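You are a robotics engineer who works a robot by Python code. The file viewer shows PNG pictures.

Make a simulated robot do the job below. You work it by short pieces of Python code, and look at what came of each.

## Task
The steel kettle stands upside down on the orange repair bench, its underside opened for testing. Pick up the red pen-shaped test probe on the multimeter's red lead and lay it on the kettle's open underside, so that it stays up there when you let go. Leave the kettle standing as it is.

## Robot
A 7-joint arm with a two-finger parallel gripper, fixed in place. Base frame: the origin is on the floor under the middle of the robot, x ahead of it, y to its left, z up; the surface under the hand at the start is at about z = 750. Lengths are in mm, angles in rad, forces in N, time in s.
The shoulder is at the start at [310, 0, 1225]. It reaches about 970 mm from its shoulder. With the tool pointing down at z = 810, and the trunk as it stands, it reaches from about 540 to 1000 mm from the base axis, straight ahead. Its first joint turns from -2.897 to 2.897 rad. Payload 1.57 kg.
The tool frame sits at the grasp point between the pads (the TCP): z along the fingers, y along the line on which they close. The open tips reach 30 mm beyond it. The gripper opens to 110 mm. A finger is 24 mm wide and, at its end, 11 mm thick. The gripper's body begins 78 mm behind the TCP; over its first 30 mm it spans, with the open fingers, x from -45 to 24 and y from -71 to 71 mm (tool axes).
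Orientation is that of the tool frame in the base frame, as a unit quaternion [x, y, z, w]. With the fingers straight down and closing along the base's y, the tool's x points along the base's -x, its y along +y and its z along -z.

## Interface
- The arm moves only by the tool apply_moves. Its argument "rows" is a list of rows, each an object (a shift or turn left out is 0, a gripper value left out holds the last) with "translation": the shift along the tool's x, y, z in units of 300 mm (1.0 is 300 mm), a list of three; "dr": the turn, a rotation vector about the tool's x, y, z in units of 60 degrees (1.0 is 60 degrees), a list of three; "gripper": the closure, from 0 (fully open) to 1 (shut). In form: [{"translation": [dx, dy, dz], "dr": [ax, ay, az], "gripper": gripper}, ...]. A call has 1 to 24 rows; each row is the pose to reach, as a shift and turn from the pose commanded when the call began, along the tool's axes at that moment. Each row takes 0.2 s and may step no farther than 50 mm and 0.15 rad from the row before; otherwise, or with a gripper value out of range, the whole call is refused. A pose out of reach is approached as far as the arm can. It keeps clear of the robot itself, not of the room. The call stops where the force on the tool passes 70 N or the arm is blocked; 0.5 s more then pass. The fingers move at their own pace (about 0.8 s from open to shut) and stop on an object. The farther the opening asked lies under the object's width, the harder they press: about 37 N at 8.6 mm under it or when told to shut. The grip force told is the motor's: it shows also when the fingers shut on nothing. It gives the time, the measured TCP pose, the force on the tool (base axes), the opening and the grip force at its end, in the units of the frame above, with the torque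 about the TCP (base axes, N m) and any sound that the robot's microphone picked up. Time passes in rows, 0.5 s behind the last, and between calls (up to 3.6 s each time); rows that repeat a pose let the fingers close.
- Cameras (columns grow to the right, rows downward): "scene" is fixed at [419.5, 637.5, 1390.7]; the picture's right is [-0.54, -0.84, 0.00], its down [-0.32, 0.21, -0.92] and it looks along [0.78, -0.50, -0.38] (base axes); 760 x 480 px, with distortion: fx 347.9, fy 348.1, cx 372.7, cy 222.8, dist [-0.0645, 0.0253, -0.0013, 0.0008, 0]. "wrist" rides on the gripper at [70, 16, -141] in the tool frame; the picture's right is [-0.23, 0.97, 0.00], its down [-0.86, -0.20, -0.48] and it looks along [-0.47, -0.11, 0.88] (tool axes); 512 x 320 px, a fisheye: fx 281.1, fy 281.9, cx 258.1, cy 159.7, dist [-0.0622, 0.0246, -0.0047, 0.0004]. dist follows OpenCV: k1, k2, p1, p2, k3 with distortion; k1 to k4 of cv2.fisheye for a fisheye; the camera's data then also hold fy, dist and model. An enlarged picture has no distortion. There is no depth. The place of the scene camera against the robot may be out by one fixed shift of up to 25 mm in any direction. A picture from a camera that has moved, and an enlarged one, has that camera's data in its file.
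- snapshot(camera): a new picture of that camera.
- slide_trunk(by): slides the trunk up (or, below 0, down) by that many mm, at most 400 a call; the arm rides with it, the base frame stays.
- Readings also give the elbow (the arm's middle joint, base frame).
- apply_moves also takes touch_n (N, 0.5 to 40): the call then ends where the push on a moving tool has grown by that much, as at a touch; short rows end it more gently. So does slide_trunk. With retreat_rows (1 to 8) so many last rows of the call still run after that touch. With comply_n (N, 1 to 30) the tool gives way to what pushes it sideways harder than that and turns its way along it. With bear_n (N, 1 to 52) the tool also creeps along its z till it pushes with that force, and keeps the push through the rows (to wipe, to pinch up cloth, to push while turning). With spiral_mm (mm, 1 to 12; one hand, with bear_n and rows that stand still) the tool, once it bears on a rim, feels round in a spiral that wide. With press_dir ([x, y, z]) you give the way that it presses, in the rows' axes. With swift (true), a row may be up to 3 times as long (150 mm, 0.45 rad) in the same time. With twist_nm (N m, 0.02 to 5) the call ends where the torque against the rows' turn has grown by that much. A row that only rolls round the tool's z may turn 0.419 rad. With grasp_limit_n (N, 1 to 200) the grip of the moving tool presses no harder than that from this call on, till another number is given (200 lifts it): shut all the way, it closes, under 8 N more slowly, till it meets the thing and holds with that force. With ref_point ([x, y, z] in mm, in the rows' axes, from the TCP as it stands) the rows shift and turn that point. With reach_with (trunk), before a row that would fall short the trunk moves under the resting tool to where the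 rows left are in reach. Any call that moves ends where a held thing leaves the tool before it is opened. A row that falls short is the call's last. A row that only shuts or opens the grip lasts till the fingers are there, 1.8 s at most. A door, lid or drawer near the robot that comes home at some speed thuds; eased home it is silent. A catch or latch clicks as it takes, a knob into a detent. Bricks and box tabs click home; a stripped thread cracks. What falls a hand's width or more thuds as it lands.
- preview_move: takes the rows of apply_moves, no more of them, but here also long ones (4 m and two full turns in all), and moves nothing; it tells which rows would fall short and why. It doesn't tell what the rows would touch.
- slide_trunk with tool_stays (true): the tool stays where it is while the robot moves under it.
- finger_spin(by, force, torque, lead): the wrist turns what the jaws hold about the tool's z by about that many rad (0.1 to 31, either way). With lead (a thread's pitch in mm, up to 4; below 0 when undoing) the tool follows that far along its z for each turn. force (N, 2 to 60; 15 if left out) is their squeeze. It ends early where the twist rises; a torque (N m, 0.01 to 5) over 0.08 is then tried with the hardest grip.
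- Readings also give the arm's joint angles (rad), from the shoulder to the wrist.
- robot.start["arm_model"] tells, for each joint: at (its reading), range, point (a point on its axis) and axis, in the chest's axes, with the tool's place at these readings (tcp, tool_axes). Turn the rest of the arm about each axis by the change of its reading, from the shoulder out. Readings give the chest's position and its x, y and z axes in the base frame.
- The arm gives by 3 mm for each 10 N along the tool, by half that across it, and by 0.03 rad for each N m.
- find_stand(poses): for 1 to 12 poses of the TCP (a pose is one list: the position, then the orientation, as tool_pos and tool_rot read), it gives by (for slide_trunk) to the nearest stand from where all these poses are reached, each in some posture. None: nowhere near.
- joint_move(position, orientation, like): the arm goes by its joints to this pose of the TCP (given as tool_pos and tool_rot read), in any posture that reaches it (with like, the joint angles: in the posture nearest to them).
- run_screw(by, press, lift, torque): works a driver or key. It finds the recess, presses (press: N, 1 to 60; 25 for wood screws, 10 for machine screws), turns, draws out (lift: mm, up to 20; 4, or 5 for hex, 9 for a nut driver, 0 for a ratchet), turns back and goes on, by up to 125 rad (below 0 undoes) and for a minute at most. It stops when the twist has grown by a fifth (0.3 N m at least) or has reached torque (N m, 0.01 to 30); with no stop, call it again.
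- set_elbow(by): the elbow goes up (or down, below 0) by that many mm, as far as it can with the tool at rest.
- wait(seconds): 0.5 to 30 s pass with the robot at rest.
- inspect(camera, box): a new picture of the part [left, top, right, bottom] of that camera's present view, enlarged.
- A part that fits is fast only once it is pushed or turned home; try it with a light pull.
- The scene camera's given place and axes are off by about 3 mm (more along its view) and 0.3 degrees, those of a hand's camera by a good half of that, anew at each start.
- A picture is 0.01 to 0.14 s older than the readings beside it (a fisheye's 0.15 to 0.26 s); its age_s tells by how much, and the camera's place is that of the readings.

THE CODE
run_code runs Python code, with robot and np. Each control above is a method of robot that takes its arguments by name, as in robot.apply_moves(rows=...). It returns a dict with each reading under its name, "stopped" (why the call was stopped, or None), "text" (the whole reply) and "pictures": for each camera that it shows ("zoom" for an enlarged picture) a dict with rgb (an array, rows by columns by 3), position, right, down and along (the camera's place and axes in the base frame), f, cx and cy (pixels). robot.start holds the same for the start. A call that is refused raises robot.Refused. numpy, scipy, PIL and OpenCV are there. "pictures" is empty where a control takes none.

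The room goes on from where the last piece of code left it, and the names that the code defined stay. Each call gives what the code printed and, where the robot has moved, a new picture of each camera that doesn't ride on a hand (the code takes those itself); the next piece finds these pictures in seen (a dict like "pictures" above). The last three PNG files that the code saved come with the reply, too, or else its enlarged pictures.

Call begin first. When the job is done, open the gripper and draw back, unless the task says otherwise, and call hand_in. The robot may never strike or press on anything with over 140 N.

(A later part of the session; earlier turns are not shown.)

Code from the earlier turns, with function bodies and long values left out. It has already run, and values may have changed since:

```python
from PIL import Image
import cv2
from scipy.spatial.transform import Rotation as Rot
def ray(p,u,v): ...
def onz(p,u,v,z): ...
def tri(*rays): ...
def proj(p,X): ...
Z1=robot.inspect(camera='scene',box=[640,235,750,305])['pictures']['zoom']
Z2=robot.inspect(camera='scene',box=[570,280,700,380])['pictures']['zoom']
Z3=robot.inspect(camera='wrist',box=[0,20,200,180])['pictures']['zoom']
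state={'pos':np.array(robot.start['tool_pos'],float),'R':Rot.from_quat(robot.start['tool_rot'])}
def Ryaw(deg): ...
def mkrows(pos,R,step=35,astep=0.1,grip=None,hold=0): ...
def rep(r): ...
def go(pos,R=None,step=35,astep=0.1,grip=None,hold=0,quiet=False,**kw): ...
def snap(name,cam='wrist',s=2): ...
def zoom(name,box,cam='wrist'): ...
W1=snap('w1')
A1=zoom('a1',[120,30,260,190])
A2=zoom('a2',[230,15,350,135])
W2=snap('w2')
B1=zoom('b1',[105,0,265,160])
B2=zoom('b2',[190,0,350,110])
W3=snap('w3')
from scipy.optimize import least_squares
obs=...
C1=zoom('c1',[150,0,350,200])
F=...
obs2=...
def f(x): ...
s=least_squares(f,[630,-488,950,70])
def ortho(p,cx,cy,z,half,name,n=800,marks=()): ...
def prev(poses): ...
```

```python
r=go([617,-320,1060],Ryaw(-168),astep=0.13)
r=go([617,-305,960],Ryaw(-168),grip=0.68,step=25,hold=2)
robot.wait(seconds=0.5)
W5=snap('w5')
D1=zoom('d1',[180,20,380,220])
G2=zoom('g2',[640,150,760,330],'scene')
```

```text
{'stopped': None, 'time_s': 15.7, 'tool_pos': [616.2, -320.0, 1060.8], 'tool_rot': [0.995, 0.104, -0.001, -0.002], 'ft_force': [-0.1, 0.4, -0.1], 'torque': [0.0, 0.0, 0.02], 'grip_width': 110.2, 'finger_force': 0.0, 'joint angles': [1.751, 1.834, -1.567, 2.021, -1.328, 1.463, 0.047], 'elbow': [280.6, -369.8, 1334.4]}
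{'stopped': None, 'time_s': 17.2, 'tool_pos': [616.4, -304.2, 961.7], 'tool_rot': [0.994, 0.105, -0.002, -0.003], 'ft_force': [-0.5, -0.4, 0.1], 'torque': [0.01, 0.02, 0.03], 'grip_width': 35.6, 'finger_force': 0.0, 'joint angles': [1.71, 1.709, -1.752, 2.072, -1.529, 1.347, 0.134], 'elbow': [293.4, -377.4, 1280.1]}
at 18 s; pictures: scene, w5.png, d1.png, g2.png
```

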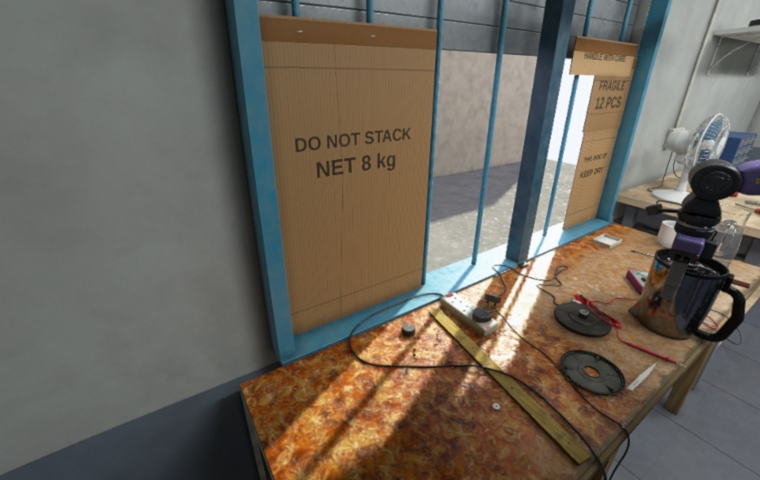

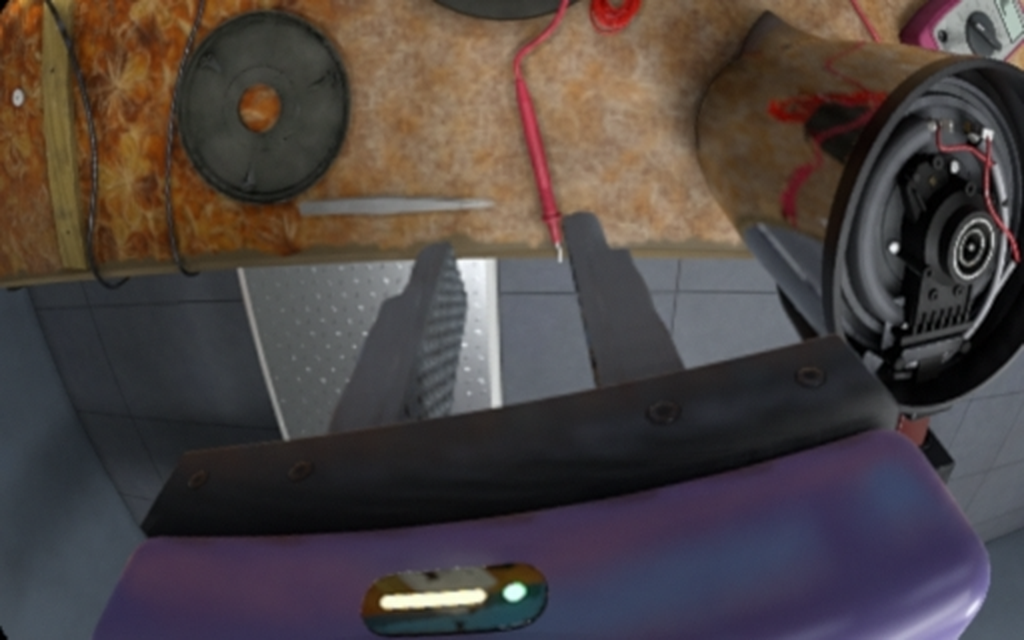

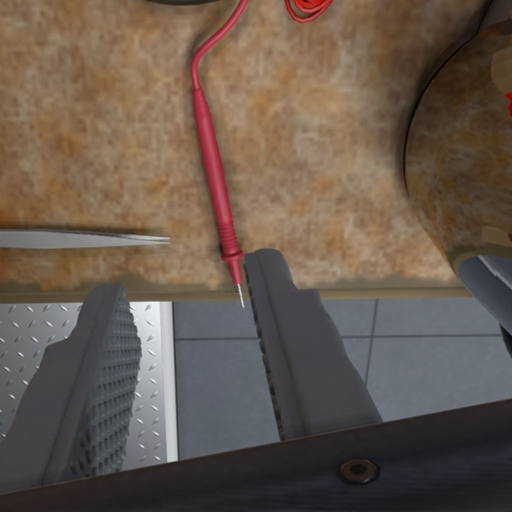

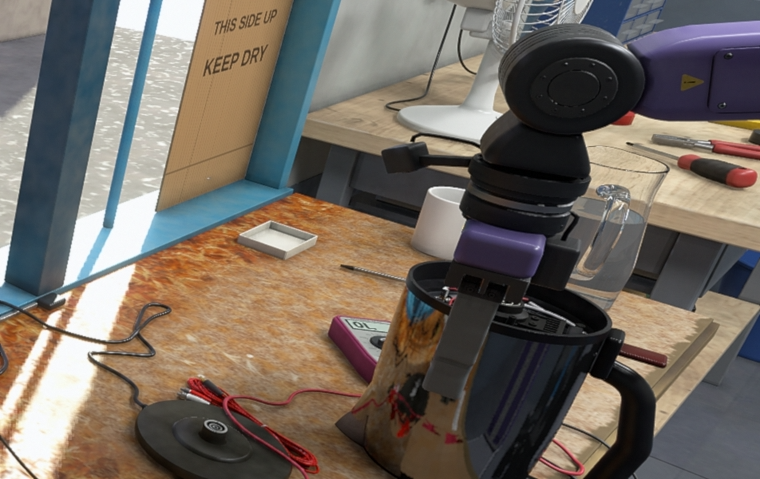

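```python
for n,a,b,c in [('tip',(365,197),(188,65),(244,308)),('collar',(381,222),(218,144),(232,256)),('tail',(426,286),(288,320),(197,90)),('tweez',(410,222),(296,145),(170,240))]:
    print(n,tri(ray(Z3,*a),ray(A2,*b),ray(D1,*c)),onz(D1,*c,755))
for q in [(405,160),(420,90),(460,45),(420,220)]:
    P=onz(D1,*q,752);print(P,np.hypot(P[0]-634.5,P[1]+485))
rr=robot.wait(seconds=0.5)
Rt=Rot.from_quat(rr['tool_rot']);pt=np.array(rr['tool_pos'])
for q in [(142,530),(185,452),(835,337),(897,420),(988,570),(900,432),(95,635)]:
    o,d=ray(W5,q[0]/2,q[1]/2);o=Rt.inv().apply(o-pt);d=Rt.inv().apply(d)
    print(q,[ (o+d*(x-o[0])/d[0]).round(1) for x in (16,24)])
print('kconn',tri(ray(W5,972/2,246/2),ray(C1,291,279),ray(A1,275,329)))
```

```text
tip (array([ 540.967, -335.601,  756.187]), [1.2171840566896521, 1.5579118161067094, 1.8094473653640937]) [ 539.765 -334.015  755.   ]
collar (array([ 575.279, -327.96 ,  759.466]), [0.2524007972406631, 1.9872467348183966, 2.1221206639032473]) [ 573.467 -326.112  755.   ]
tail (array([ 666.627, -307.886,  754.566]), [3.4004845945722546, 1.7656512139903067, 2.9126140144625277]) [ 664.038 -306.601  755.   ]
tweez (array([ 584.233, -291.352,  754.181]), [0.3562511786266756, 2.23064631328506, 1.953627795304675]) [ 583.831 -289.53   755.   ]
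[ 626.276 -421.717  752.   ] 63.81463488523792
[ 661.747 -424.28   752.   ] 66.55327438707184
[ 682.429 -441.28   752.   ] 64.87426028535596
[ 592.433 -435.498  752.   ] 64.96188452170941
(142, 530) [array([ 16. , -68. , -89.2]), array([ 24. , -55.7, -96.7])]
(185, 452) [array([ 16. , -68.9, -65.8]), array([ 24. , -56.5, -76.7])]
(835, 337) [array([ 16. ,  61.3, -67.2]), array([ 24. ,  54.9, -77.9])]
(897, 420) [array([ 16. ,  60.5, -90.8]), array([ 24. ,  54.1, -98.1])]
(988, 570) [array([  16. ,   59.2, -119.6]), array([  24. ,   53. , -122.7])]
(900, 432) [array([ 16. ,  59.6, -93.3]), array([  24. ,   53.4, -100.2])]
(95, 635) [array([  16. ,  -66.2, -114.4]), array([  24. ,  -54.1, -118.3])]
kconn (array([ 634.418, -485.951,  947.144]), [0.3738794242978267, 1.3770303341313217, 1.5126032010141928])
at 18 s; pictures: scene
```

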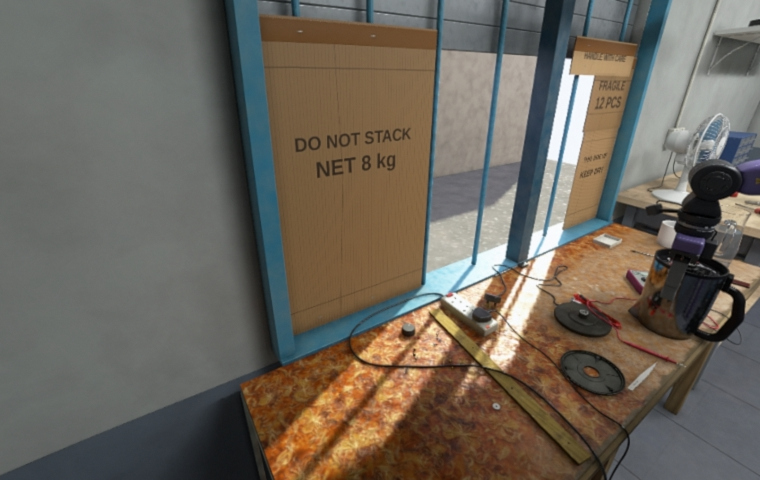

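```python
Rg=Ryaw(-167.6)
r=go([615,-318.5,900],Rg,step=15,touch_n=8)
r=go([615,-319,815],Rg,step=15,touch_n=8)
rr=robot.wait(seconds=0.5);rep(rr)
W6=snap('w6')
D2=zoom('d2',[180,20,340,180])
G3=zoom('g3',[620,230,750,380],'scene')
```

```text
!! time_s: 21.0
tool_pos: [614.3, -317.9, 904.1]
tool_rot: [0.994, 0.109, 0.001, -0.001]
ft_force: [-0.4, 0.3, -0.4]
torque: [0.03, -0.01, 0.0]
grip_width: 35.6
finger_force: 0.1
joint angles: [1.705, 1.627, -1.861, 2.023, -1.648, 1.283, 0.101]
elbow: [296.5, -384.0, 1243.5]
joints allow a turn about the tool's z of: [2.967, -2.967]
trunk travel left (down, up): [-409.0, 201.0]
chest position: [310.8, -1.0, 1233.5]
chest axes: [[1.0, 0.0, -0.0004], [0.0, 1.0, 0.0008], [0.0004, -0.0008, 1.0]]
{'stopped': None, 'time_s': 24.9, 'tool_pos': [614.3, -318.5, 814.8], 'tool_rot': [0.994, 0.11, -0.003, 0.001], 'ft_force': [0.5, -0.2, -0.3], 'torque': [0.0, 0.01, -0.01], 'grip_width': 35.6, 'finger_force': 0.2, 'joint angles': [1.667, 1.487, -2.002, 1.923, -1.813, 1.208, 0.105], 'elbow': [304.9, -382.3, 1188.7]}
{'stopped': None, 'time_s': 25.4, 'tool_pos': [615.0, -318.6, 813.9], 'tool_rot': [0.994, 0.109, -0.002, 0.002], 'ft_force': [0.1, -0.3, -0.5], 'torque': [-0.03, 0.02, -0.01], 'grip_width': 35.6, 'finger_force': 0.0, 'joint angles': [1.667, 1.487, -2.002, 1.927, -1.817, 1.206, 0.106], 'elbow': [306.9, -383.1, 1186.8]}
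at 25 s; pictures: scene, w6.png, d2.png, g3.png
```

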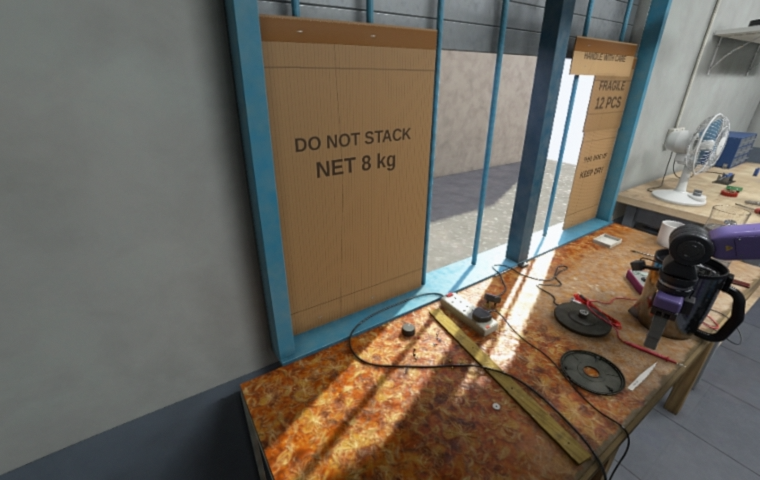

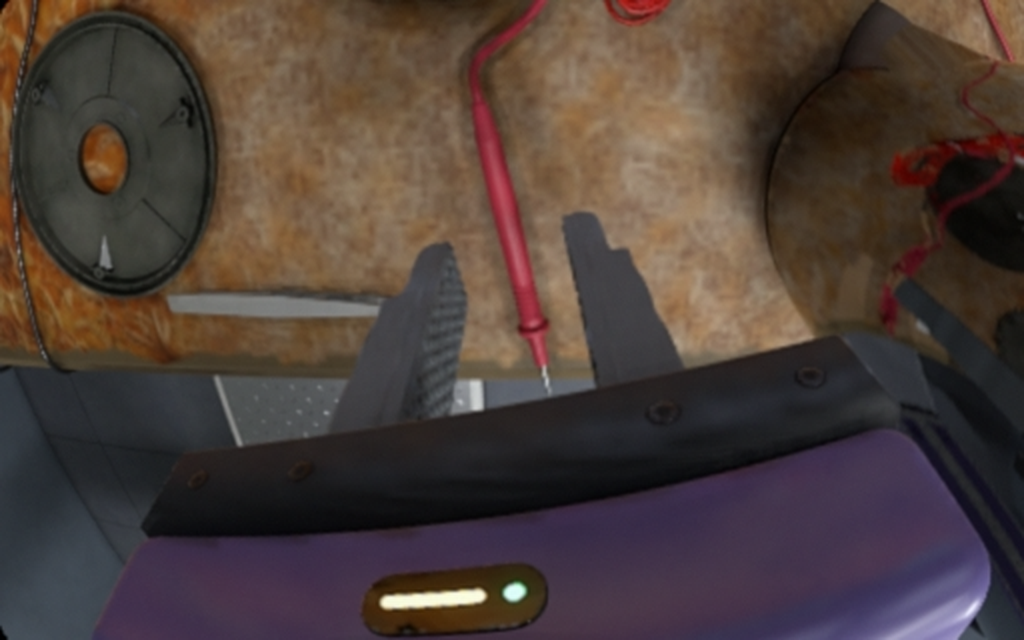

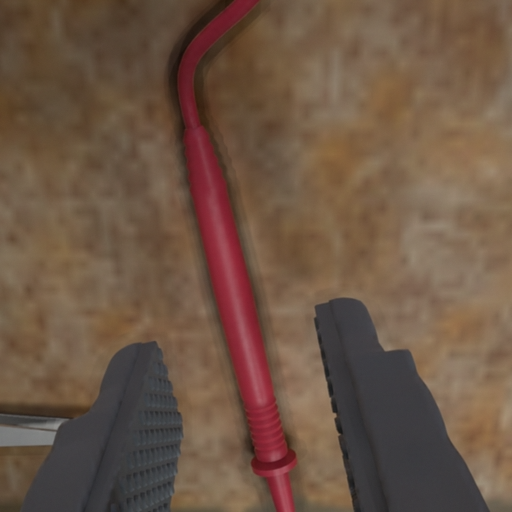

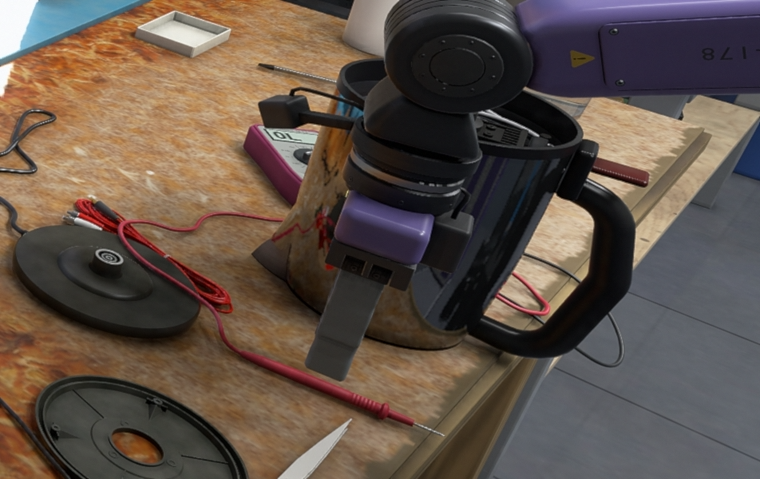

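```python
Rt=Rot.from_quat(rr['tool_rot']);pt=np.array(rr['tool_pos'])
for n,b,c,d in [('collar',(218,144),(232,256),(274,463)),('tail',(288,320),(197,90),(195,128))]:
    P=onz(D2,*d,755.5)
    print(n,tri(ray(A2,*b),ray(D1,*c),ray(D2,*d)),P,Rt.inv().apply(P-pt))
for q in [(157,343),(316,305)]:
    o,d=ray(D2,*q);o=Rt.inv().apply(o-pt);d=Rt.inv().apply(d);print(o+d*(30-o[2])/d[2])
print(np.linalg.norm(onz(D2,212,270,755.5)-onz(D2,245,263,755.5)))
r=go([615,-318.5,792],Rg,step=8,touch_n=4,grip=0.75)
r=go([615,-318.5,776],Rg,step=1.0,touch_n=3)
rr=robot.wait(seconds=0.5);rep(rr)
D3=zoom('d3',[180,20,340,180])
G4=zoom('g4',[620,300,700,380],'scene')
```

```text
collar (array([ 575.173, -326.997,  757.51 ]), [2.857211514613799, 1.323143746388496, 1.7193357134921343]) [ 574.112 -325.345  755.5  ] [-41.12   -2.483  58.574]
tail (array([ 665.086, -307.483,  755.291]), [2.1142903997175746, 1.3508862789105407, 1.2792334352830879]) [ 665.626 -306.325  755.5  ] [52.34  -1.218 58.166]
[ 12.249 -19.315  30.   ]
[12.818 18.192 30.   ]
8.689283327591808
{'stopped': None, 'time_s': 26.8, 'tool_pos': [615.0, -318.0, 791.2], 'tool_rot': [0.994, 0.109, -0.002, 0.001], 'ft_force': [-0.8, -0.5, -0.6], 'torque': [0.01, 0.0, 0.01], 'grip_width': 27.6, 'finger_force': 0.0, 'joint angles': [1.656, 1.452, -2.035, 1.892, -1.85, 1.182, 0.103], 'elbow': [312.8, -377.5, 1173.6]}
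!! time_s: 29.9
tool_pos: [616.0, -319.2, 779.3]
tool_rot: [0.994, 0.109, -0.003, 0.001]
ft_force: [-0.6, 0.5, -0.1]
torque: [0.02, 0.03, 0.04]
grip_width: 27.7
finger_force: 0.2
joint angles: [1.651, 1.438, -2.049, 1.873, -1.861, 1.169, 0.096]
elbow: [314.5, -377.3, 1170.1]
joints allow a turn about the tool's z of: [3.491, -3.142]
trunk travel left (down, up): [-411.0, 199.0]
chest position: [309.9, -1.1, 1235.0]
chest axes: [[1.0, 0.0, -0.0004], [0.0, 1.0, 0.0007], [0.0004, -0.0007, 1.0]]
stopped in row 13: the force on the tool changed by as much as was asked; the commanded pose now lies on the row's line, as far along as the tool got
{'stopped': None, 'time_s': 30.4, 'tool_pos': [616.0, -319.2, 779.3], 'tool_rot': [0.994, 0.109, -0.003, 0.002], 'ft_force': [-1.0, 0.3, 0.5], 'torque': [0.04, 0.0, 0.06], 'grip_width': 27.7, 'finger_force': 0.0, 'joint angles': [1.651, 1.438, -2.049, 1.873, -1.861, 1.169, 0.096], 'elbow': [314.5, -377.3, 1170.1]}
at 30 s; pictures: scene, d3.png, g4.png
```

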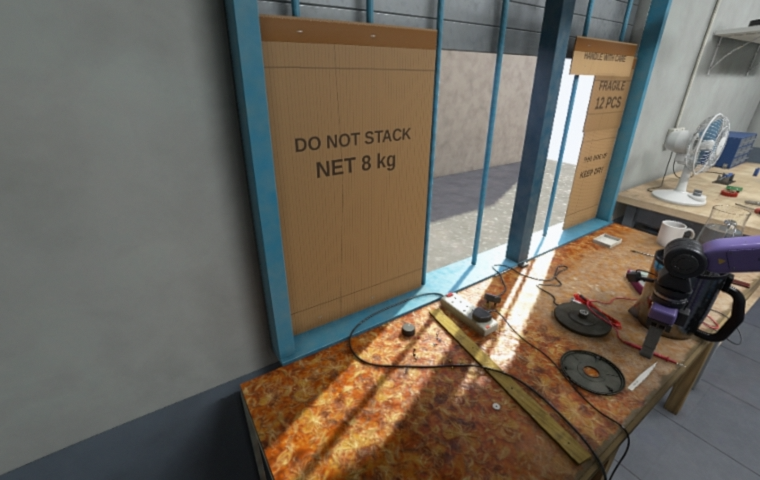

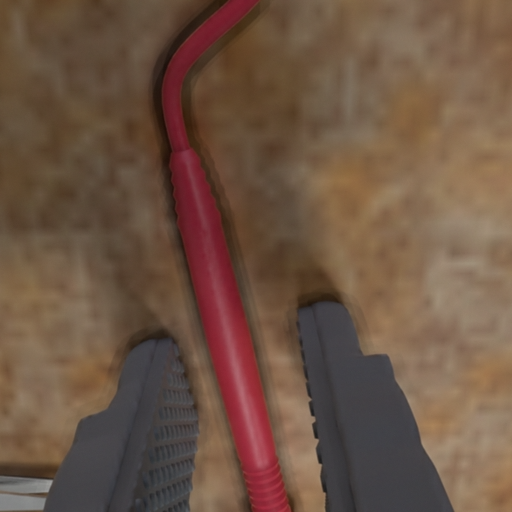

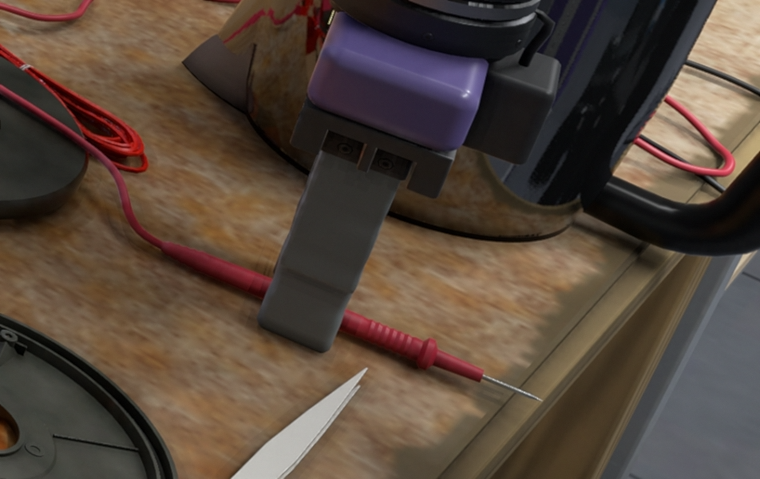

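```python
r=go([615.5,-317.8,780.5],Rg,hold=1)
r=go(state['pos'],Rg,grip=1.0,hold=4,grasp_limit_n=15)
print(r['text'])
r=go(state['pos']+[0,0,30],Rg,step=5,hold=1)
rr=robot.wait(seconds=0.5);rep(rr)
W7=snap('w7')
G5=zoom('g5',[600,270,720,380],'scene')
```

```text
{'stopped': None, 'time_s': 31.1, 'tool_pos': [614.7, -315.5, 782.0], 'tool_rot': [0.994, 0.107, 0.002, 0.0], 'ft_force': [0.6, 0.1, -0.3], 'torque': [-0.05, 0.02, 0.05], 'grip_width': 27.6, 'finger_force': 0.0, 'joint angles': [1.658, 1.438, -2.047, 1.883, -1.864, 1.166, 0.105], 'elbow': [309.5, -376.4, 1167.9]}
{'stopped': None, 'time_s': 33.5, 'tool_pos': [614.9, -317.5, 781.2], 'tool_rot': [0.994, 0.107, 0.0, -0.002], 'ft_force': [-0.3, -0.6, 0.5], 'torque': [0.02, -0.01, -0.01], 'grip_width': 8.0, 'finger_force': 21.6, 'joint angles': [1.658, 1.436, -2.047, 1.88, -1.861, 1.166, 0.101], 'elbow': [310.3, -376.8, 1166.7]}
time_s: 33.5
tool_pos: [614.9, -317.5, 781.2]
tool_rot: [0.994, 0.107, 0.0, -0.002]
ft_force: [-0.3, -0.6, 0.5]
mean force: [0.29, 0.0, 0.3]
torque: [0.02, -0.01, -0.01]
grip_width: 8.0
finger_force: 21.6
joint angles: [1.658, 1.436, -2.047, 1.88, -1.861, 1.166, 0.101]
elbow: [310.3, -376.8, 1166.7]
joints allow a turn about the tool's z of: [3.491, -3.142]
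trunk travel left (down, up): [-411.0, 199.0]
chest position: [310.0, -1.1, 1235.0]
chest axes: [[1.0, 0.0, -0.0004], [0.0, 1.0, 0.0007], [0.0004, -0.0007, 1.0]]
{'stopped': None, 'time_s': 35.1, 'tool_pos': [614.2, -316.9, 811.3], 'tool_rot': [0.994, 0.107, 0.0, -0.002], 'ft_force': [0.5, -0.4, -0.4], 'torque': [-0.01, -0.02, -0.03], 'grip_width': 8.0, 'finger_force': 21.3, 'joint angles': [1.67, 1.485, -2.009, 1.925, -1.813, 1.194, 0.108], 'elbow': [305.9, -381.7, 1190.2]}
{'stopped': None, 'time_s': 35.6, 'tool_pos': [614.2, -317.1, 811.2], 'tool_rot': [0.994, 0.107, -0.001, -0.002], 'ft_force': [-0.9, -0.1, 0.1], 'torque': [0.01, 0.01, -0.03], 'grip_width': 8.0, 'finger_force': 22.2, 'joint angles': [1.67, 1.485, -2.009, 1.925, -1.813, 1.194, 0.108], 'elbow': [305.9, -381.7, 1190.2]}
at 36 s; pictures: scene, w7.png, g5.png
```

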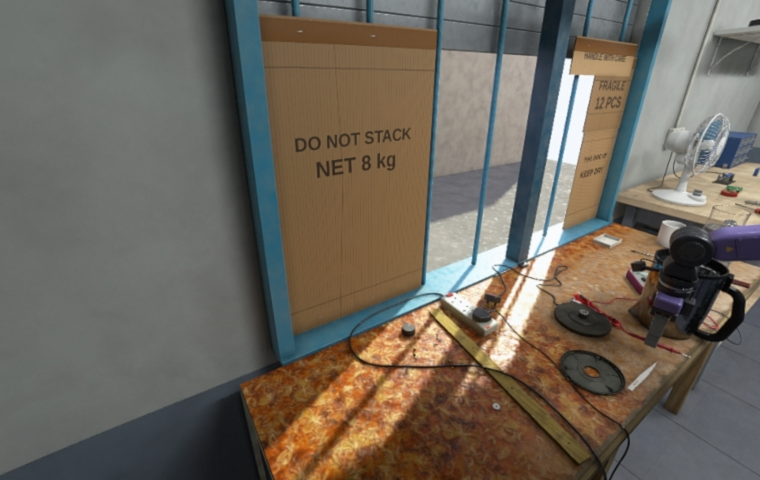

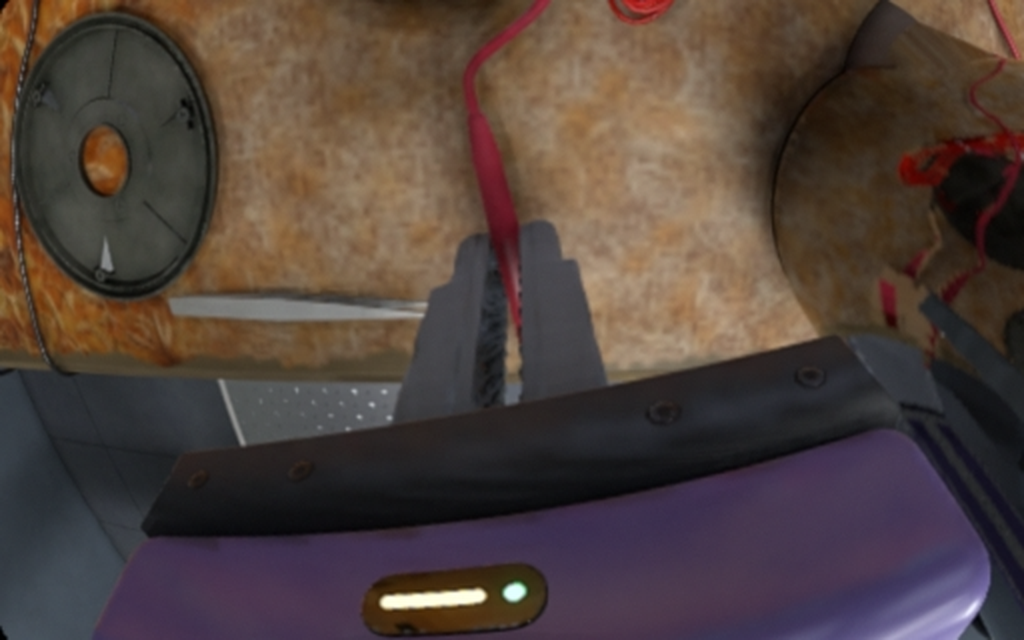

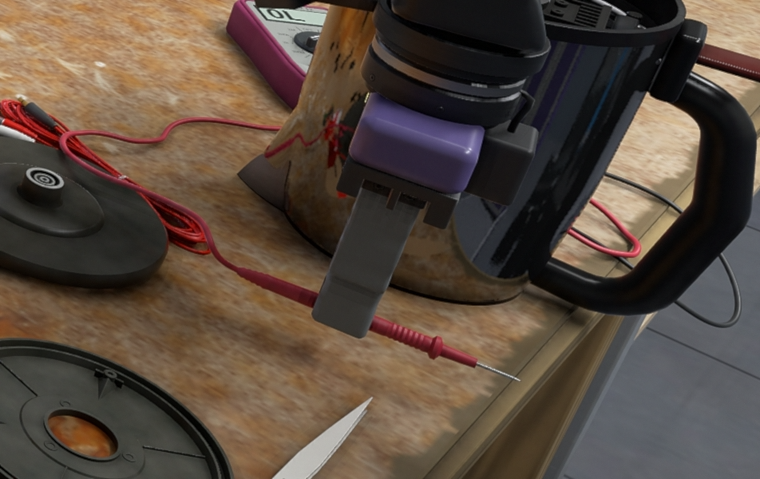

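```python
r=go([640,-312,905],Rg,step=10)
G6=zoom('g6',[560,230,740,380],'scene')
r=go([665,-340,1010],Rg,step=10)
rr=robot.wait(seconds=0.5);rep(rr)
W8=snap('w8')
G7=zoom('g7',[560,200,760,380],'scene')
```

```text
{'stopped': None, 'time_s': 38.0, 'tool_pos': [639.7, -312.1, 905.7], 'tool_rot': [0.994, 0.107, -0.001, -0.002], 'ft_force': [-0.1, -0.3, -0.3], 'torque': [-0.01, 0.02, -0.01], 'grip_width': 8.0, 'finger_force': 21.6, 'joint angles': [1.641, 1.625, -1.854, 1.977, -1.632, 1.29, 0.124], 'elbow': [319.2, -383.7, 1243.0]}
{'stopped': None, 'time_s': 40.8, 'tool_pos': [665.0, -339.4, 1011.2], 'tool_rot': [0.994, 0.107, -0.001, -0.002], 'ft_force': [0.0, -0.6, -0.8], 'torque': [0.0, -0.03, 0.04], 'grip_width': 8.0, 'finger_force': 21.6, 'joint angles': [1.621, 1.747, -1.677, 1.868, -1.428, 1.417, 0.012], 'elbow': [327.5, -377.5, 1299.9]}
{'stopped': None, 'time_s': 41.3, 'tool_pos': [664.9, -339.5, 1010.9], 'tool_rot': [0.994, 0.107, -0.001, -0.002], 'ft_force': [-0.7, 0.5, 0.2], 'torque': [-0.01, 0.01, -0.05], 'grip_width': 8.0, 'finger_force': 21.4, 'joint angles': [1.621, 1.747, -1.677, 1.868, -1.429, 1.417, 0.014], 'elbow': [327.5, -377.5, 1299.9]}
at 41 s; pictures: scene, g6.png, w8.png, g7.png
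```

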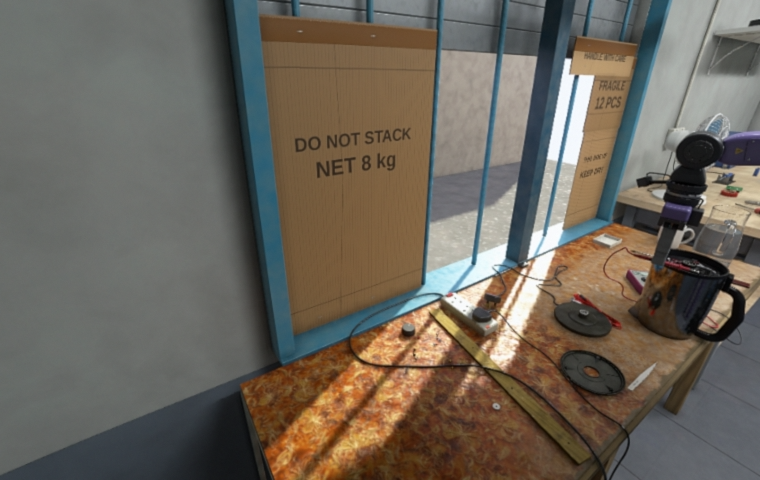

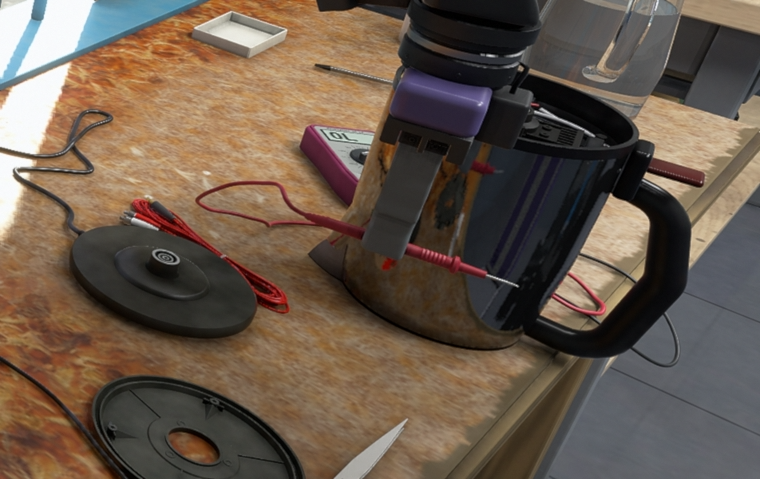

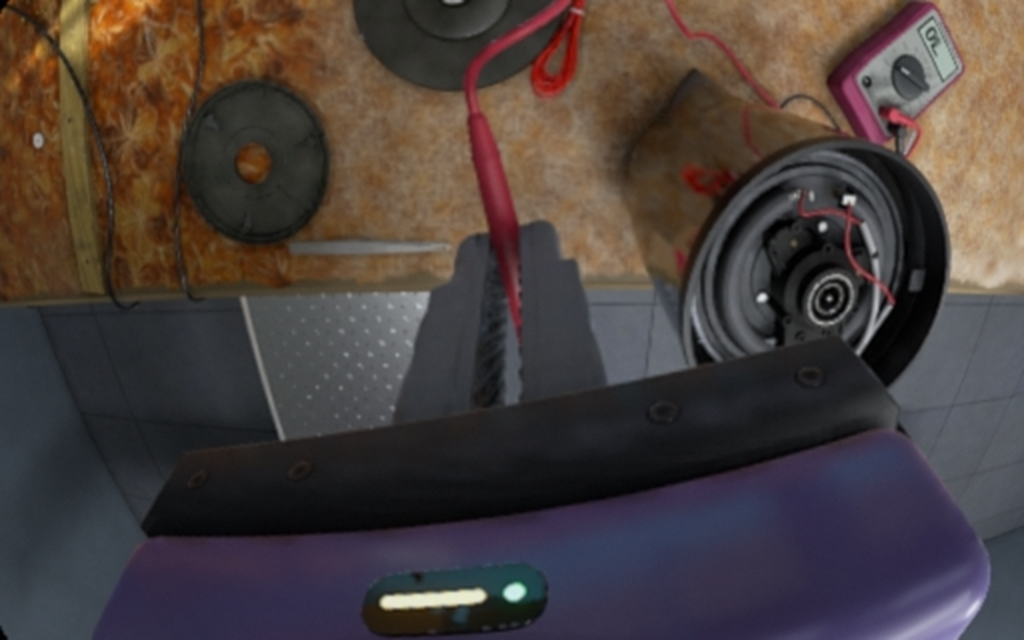

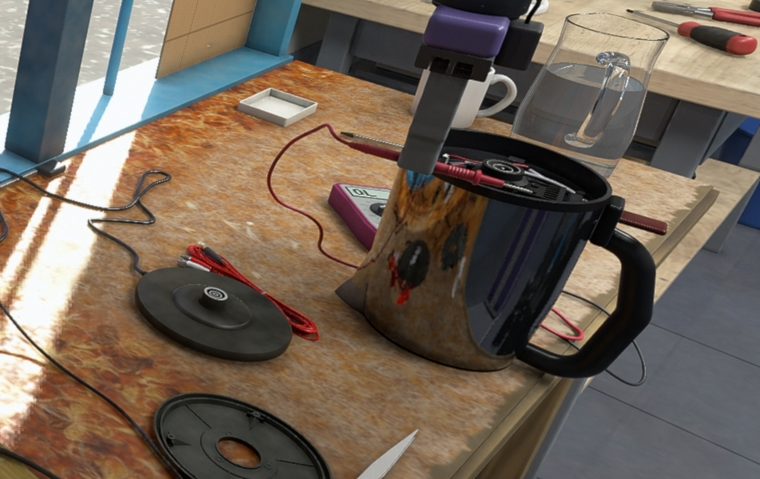

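```python
K=np.array([634.5,-485.5,0]);a=np.radians(12.4)
u=np.array([np.cos(a),np.sin(a),0]);n=np.array([-np.sin(a),np.cos(a),0])
Rp=Rot.from_rotvec(n*np.radians(-11))*Rg
def tcp_for(along,off,zc,R): return K+along*u+off*n+[0,0,zc]-R.apply([0,0,26.5])
r=go(tcp_for(15.5,35,992,Rg),Rg,step=10)
r=go(tcp_for(15.5,35,985,Rp),Rp,step=5,astep=0.03)
rr=robot.wait(seconds=1);rep(rr)
W9=snap('w9')
D4=zoom('d4',[130,20,390,280])
G8=zoom('g8',[600,200,760,340],'scene')
```

```text
{'stopped': None, 'time_s': 44.1, 'tool_pos': [640.9, -446.8, 1018.8], 'tool_rot': [0.994, 0.107, 0.0, -0.003], 'ft_force': [0.1, -0.2, 0.1], 'torque': [0.01, -0.01, 0.0], 'grip_width': 8.0, 'finger_force': 21.6, 'joint angles': [1.677, 1.731, -1.681, 1.6, -1.408, 1.457, -0.305], 'elbow': [308.3, -378.8, 1297.9]}
{'stopped': None, 'time_s': 46.1, 'tool_pos': [635.5, -448.1, 1011.9], 'tool_rot': [0.99, 0.106, 0.095, -0.011], 'ft_force': [-0.3, 0.6, -0.5], 'torque': [-0.03, -0.01, -0.02], 'grip_width': 8.0, 'finger_force': 21.5, 'joint angles': [1.803, 1.662, -1.627, 1.686, -1.421, 1.326, -0.346], 'elbow': [262.6, -383.2, 1267.4]}
{'stopped': None, 'time_s': 47.1, 'tool_pos': [635.4, -448.2, 1011.9], 'tool_rot': [0.99, 0.106, 0.095, -0.011], 'ft_force': [-0.4, 0.6, -1.0], 'torque': [0.01, -0.02, -0.03], 'grip_width': 8.0, 'finger_force': 21.9, 'joint angles': [1.803, 1.662, -1.628, 1.686, -1.421, 1.326, -0.346], 'elbow': [262.6, -383.2, 1267.4]}
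at 47 s; pictures: scene, w9.png, d4.png, g8.png
```

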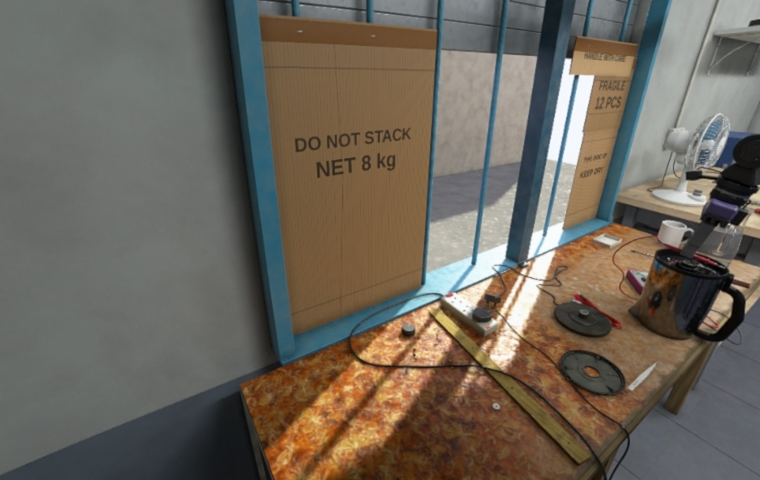

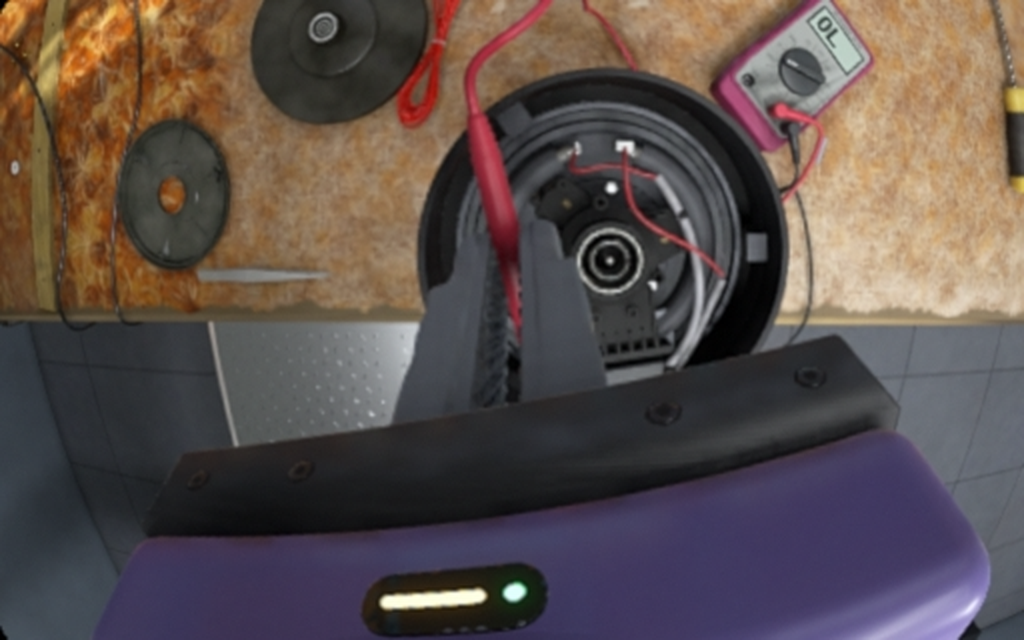

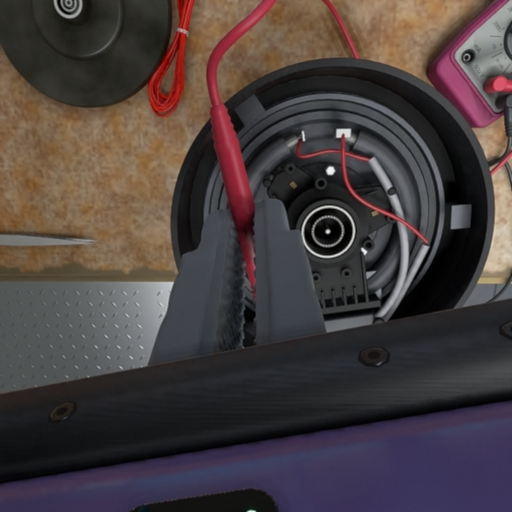

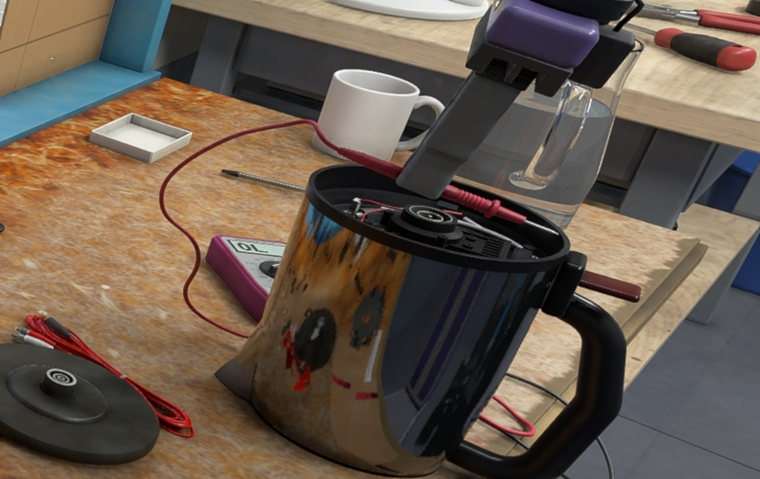

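```python
r=go(tcp_for(15.5,34.5,962,Rp),Rp,step=3,touch_n=3,hold=1)
rr=robot.wait(seconds=0.5);rep(rr)
D5=zoom('d5',[170,20,370,220])
G9=zoom('g9',[640,220,750,300],'scene')
Rt=Rot.from_quat(rr['tool_rot']);pt=np.array(rr['tool_pos'])
for nm,v in [('grasp',[0,0,26.5]),('tip',[-75,0,26.5]),('tail',[52,0,26.5])]:
    P=pt+Rt.apply(v);print(nm,P,(P-K)@u,(P-K)@n,np.hypot(*(P-K)[:2]),proj(D5,P),proj(G9,P))
print(proj(D5,[634.4,-485.7,947.8]),proj(G9,[634.4,-485.7,947.8]))
```

```text
!! time_s: 49.2
tool_pos: [635.9, -448.9, 993.9]
tool_rot: [0.99, 0.106, 0.094, -0.011]
ft_force: [-0.4, -0.2, -0.4]
torque: [0.0, 0.02, -0.01]
grip_width: 8.0
finger_force: 21.9
joint angles: [1.799, 1.639, -1.653, 1.684, -1.445, 1.306, -0.346]
elbow: [259.4, -380.1, 1262.8]
joints allow a turn about the tool's z of: [3.316, -2.618]
trunk travel left (down, up): [-413.0, 197.0]
chest position: [311.8, -1.1, 1237.4]
chest axes: [[1.0, 0.0, -0.0004], [0.0, 1.0, 0.0009], [0.0004, -0.0009, 1.0]]
stopped in row 8: the force on the tool changed by as much as was asked; the commanded pose now lies on the row's line, as far along as the tool got
{'stopped': None, 'time_s': 49.8, 'tool_pos': [635.4, -449.3, 993.4], 'tool_rot': [0.99, 0.106, 0.095, -0.011], 'ft_force': [0.0, -0.4, 0.0], 'torque': [0.01, 0.02, 0.01], 'grip_width': 8.0, 'finger_force': 21.8, 'joint angles': [1.801, 1.639, -1.653, 1.684, -1.445, 1.304, -0.347], 'elbow': [259.4, -380.1, 1262.8]}
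grasp [ 640.32  -448.19   967.385] 13.69655088372457 35.190116727121264 37.76161836281485 [[217.703 306.991]] [[278.742 228.61 ]]
tip [ 568.358 -463.766  953.109] -59.93192323737738 35.42959569467665 69.62105769104018 [[266.342 497.406]] [[495.983 319.235]]
tail [ 690.214 -437.39   977.282] 64.74562627435533 35.024077976282804 73.61169852507975 [[171.169 124.814]] [[140.158 170.797]]
[[335.508 311.575]] [[312.405 250.602]]
at 50 s; pictures: scene, d5.png, g9.png
```

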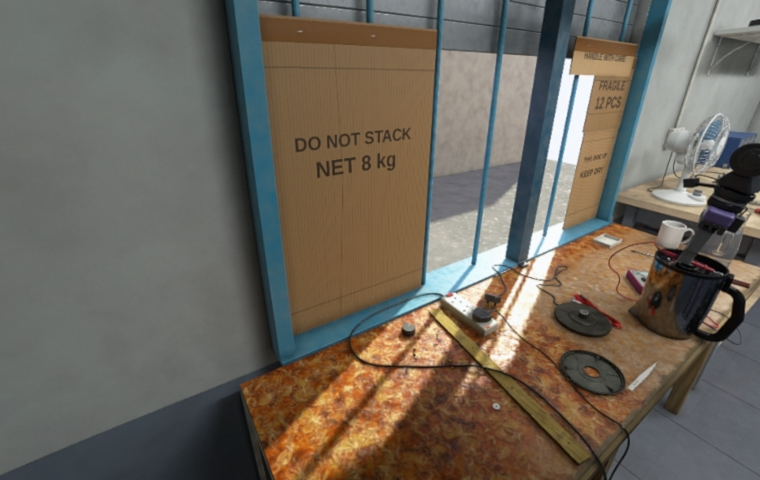

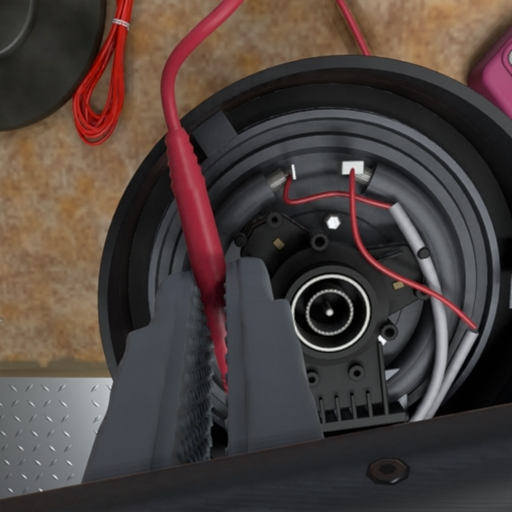

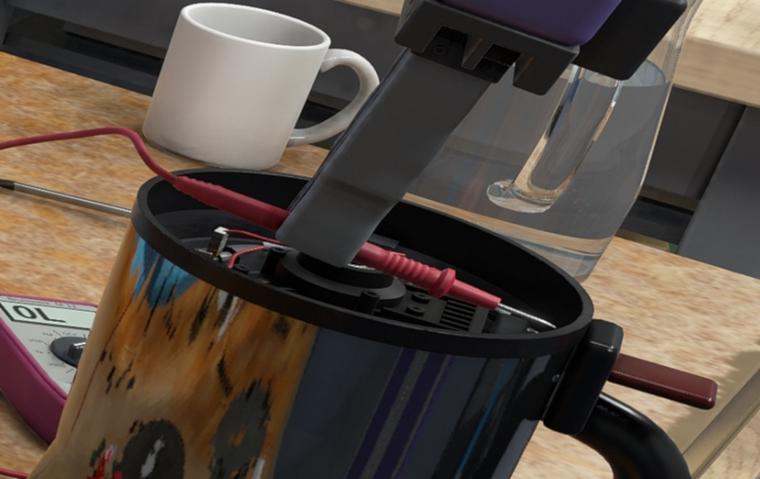

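```python
# calibrate the scene camera's shift from points known from the wrist camera
known=[(Z1,(345,194),[634.4,-485.7,947.8]),(Z2,(132,149),[777.7,-304.9,778.9]),(Z2,(628,414),[540.5,-335,755.5]),(Z2,(539,378),[575,-326.5,756]),(Z2,(328,293),[665.4,-307,754.5]),(Z1,(200,162),[679.3,-492.2,938.9])]
def sh(p,d): q=dict(p);q['position']=np.array(p['position'])+d;return q
s=least_squares(lambda d:np.concatenate([proj(sh(p,d),X)[0]-q for p,q,X in known[:5]]+[d*0.1]),np.zeros(3));print(s.x,s.fun.round(1))
dS=s.x
def intool(p,q,pt,Rt):
    o,d=ray(sh(p,dS),*q);o=Rt.inv().apply(o-pt);d=Rt.inv().apply(d);return o+d*(0-o[1])/d[1]
R5=Rot.from_quat([0.994,0.107,-0.001,-0.002]);p5=np.array([614.2,-317.1,811.2])
for q in [(519,380),(437,347),(238,270)]:print('G5',intool(G5,q,p5,R5))
R8=Rot.from_quat([0.99,0.106,0.095,-0.011]);p8=np.array([635.4,-448.2,1011.9])
for q in [(558,235),(493,208),(339,151)]:print('G8',intool(G8,q,p8,R8))
for q in [(556,327),(443,283),(176,182)]:print('G9',intool(G9,q,pt,Rt))
G10=zoom('g10',[700,255,740,285],'scene')
```

```text
[ 14.549 -11.235  -6.24 ] [ 0.3  0.2  0.   1.8  0.   0.7 -0.1 -0.6 -0.4 -2.2  1.5 -1.1 -0.6]
G5 [-76.198   0.     25.211]
G5 [-41.34    0.     25.238]
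G5 [51.766  0.    27.356]
G8 [-78.563   0.     24.665]
G8 [-42.109   0.     24.164]
G8 [49.736  0.    27.946]
G9 [-78.188   0.     22.991]
G9 [-42.212   0.     24.066]
G9 [50.104  0.    28.101]
at 50 s; pictures: g10.png
```

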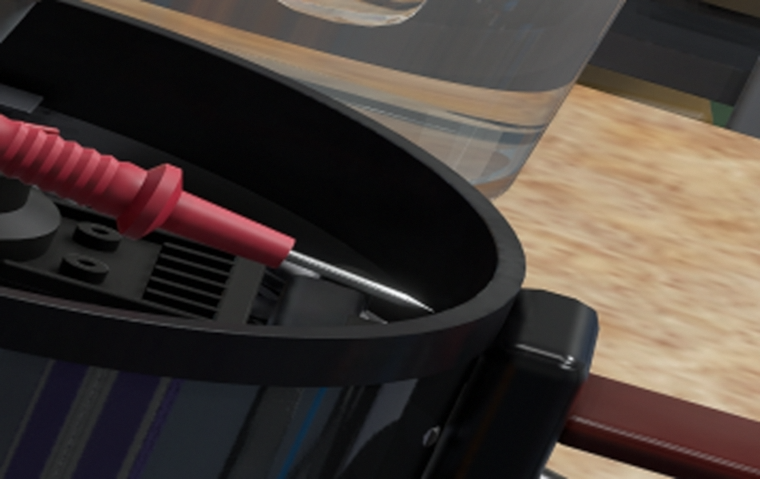

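```python
r=go(tcp_for(15,35,973,Rp),Rp,step=3,hold=1)
Rp=Rot.from_rotvec(n*np.radians(-13))*Rg
r=go(tcp_for(21.5,34,972,Rp),Rp,step=2,astep=0.02,hold=2)
r=go(tcp_for(21.5,34,958,Rp),Rp,step=1.5,touch_n=2.5,hold=1)
rr=robot.wait(seconds=0.5);rep(rr)
D6=zoom('d6',[170,20,370,220])
G11=zoom('g11',[640,230,750,300],'scene')
def report(rr):
    Rt=Rot.from_quat(rr['tool_rot']);pt=np.array(rr['tool_pos'])
    for nm,v in [('grasp',[0,0,26]),('tip',[-78,0,23]),('tail',[50,0,28])]:
        P=pt+Rt.apply(v);print(nm,P,round((P-K)@u,1),round((P-K)@n,1),round(np.hypot(*(P-K)[:2]),1))
report(rr)
```

```text
{'stopped': None, 'time_s': 50.6, 'tool_pos': [636.4, -449.4, 998.1], 'tool_rot': [0.99, 0.105, 0.098, -0.009], 'ft_force': [-0.4, 0.4, -0.3], 'torque': [-0.02, 0.03, -0.01], 'grip_width': 8.0, 'finger_force': 21.7, 'joint angles': [1.803, 1.644, -1.644, 1.688, -1.443, 1.304, -0.346], 'elbow': [258.5, -379.5, 1260.0]}
{'stopped': None, 'time_s': 51.7, 'tool_pos': [642.7, -448.5, 996.8], 'tool_rot': [0.988, 0.107, 0.115, -0.01], 'ft_force': [0.0, 0.3, -0.2], 'torque': [-0.01, 0.01, 0.01], 'grip_width': 8.0, 'finger_force': 21.5, 'joint angles': [1.81, 1.628, -1.637, 1.689, -1.447, 1.279, -0.353], 'elbow': [254.0, -379.0, 1257.6]}
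{'stopped': None, 'time_s': 54.1, 'tool_pos': [641.8, -448.9, 983.0], 'tool_rot': [0.988, 0.107, 0.115, -0.01], 'ft_force': [-0.2, 0.0, 0.1], 'torque': [0.0, 0.03, -0.02], 'grip_width': 8.0, 'finger_force': 21.5, 'joint angles': [1.806, 1.611, -1.655, 1.686, -1.466, 1.264, -0.353], 'elbow': [261.1, -381.4, 1249.3]}
{'stopped': None, 'time_s': 54.6, 'tool_pos': [641.8, -448.8, 983.1], 'tool_rot': [0.988, 0.106, 0.115, -0.01], 'ft_force': [-0.3, -0.4, 0.0], 'torque': [-0.01, 0.02, 0.02], 'grip_width': 8.0, 'finger_force': 21.6, 'joint angles': [1.806, 1.613, -1.655, 1.686, -1.466, 1.264, -0.353], 'elbow': [261.1, -381.4, 1249.3]}
grasp [ 647.649 -447.653  957.792] 21.0 34.1 40.1
tip [ 572.787 -463.932  942.835] -55.6 34.3 65.4
tail [ 695.655 -437.214  967.306] 70.1 34.0 77.9
at 55 s; pictures: scene, d6.png, g11.png
```

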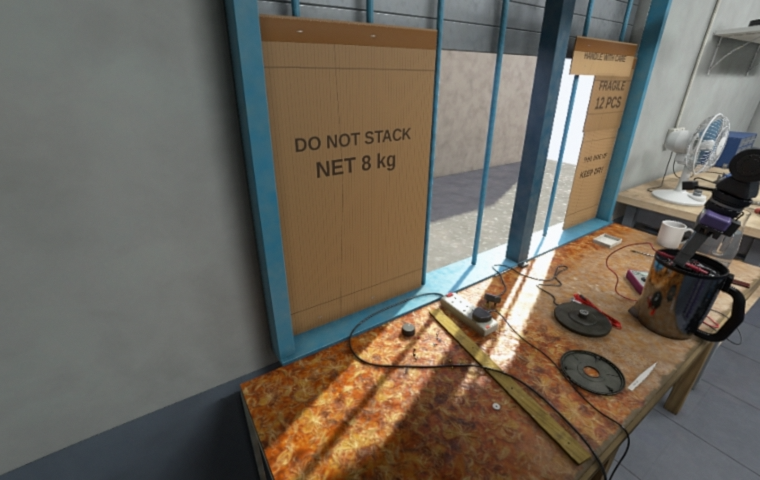

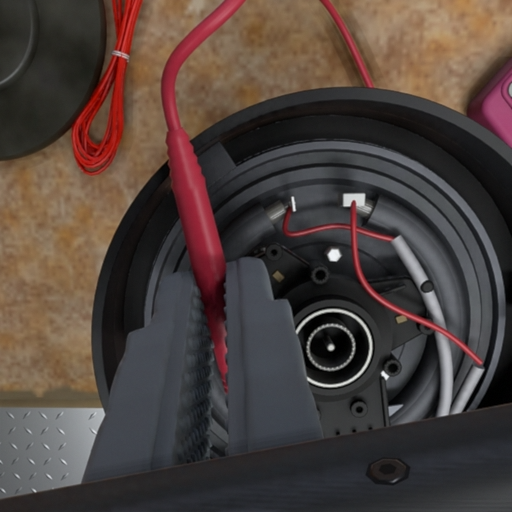

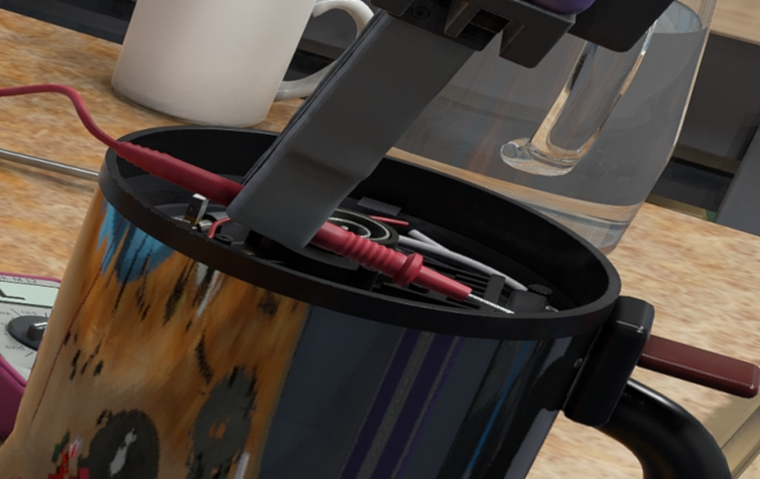

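```python
r=go(tcp_for(21,34,944,Rp),Rp,step=0.8,touch_n=2.2,hold=1)
rr=robot.wait(seconds=0.5);rep(rr);report(rr)
D7=zoom('d7',[170,20,370,220])
G12=zoom('g12',[640,230,750,300],'scene')
```

```text
!! time_s: 57.8
tool_pos: [642.7, -448.6, 974.8]
tool_rot: [0.988, 0.106, 0.115, -0.01]
ft_force: [-0.2, -0.9, 0.8]
torque: [-0.03, -0.09, -0.03]
grip_width: 8.0
finger_force: 21.6
joint angles: [1.808, 1.6, -1.667, 1.689, -1.48, 1.251, -0.351]
elbow: [256.8, -380.7, 1246.8]
joints allow a turn about the tool's z of: [3.316, -2.618]
trunk travel left (down, up): [-413.0, 197.0]
chest position: [311.8, -1.2, 1237.4]
chest axes: [[1.0, 0.0, -0.0003], [0.0, 1.0, 0.0009], [0.0003, -0.0009, 1.0]]
stopped in row 13: the force on the tool changed by as much as was asked; the commanded pose now lies on the row's line, as far along as the tool got
{'stopped': None, 'time_s': 58.3, 'tool_pos': [642.4, -448.8, 974.8], 'tool_rot': [0.987, 0.108, 0.116, -0.011], 'ft_force': [0.9, -0.5, 1.1], 'torque': [0.01, -0.09, 0.02], 'grip_width': 8.0, 'finger_force': 21.7, 'joint angles': [1.808, 1.6, -1.667, 1.688, -1.478, 1.251, -0.353], 'elbow': [256.8, -380.7, 1246.8]}
grasp [ 648.295 -447.583  949.506] 21.6 34.1 40.3
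tip [ 573.536 -464.163  934.368] -55.0 33.9 64.6
tail [ 696.235 -436.951  959.136] 70.7 34.2 78.5
at 58 s; pictures: scene, d7.png, g12.png
```

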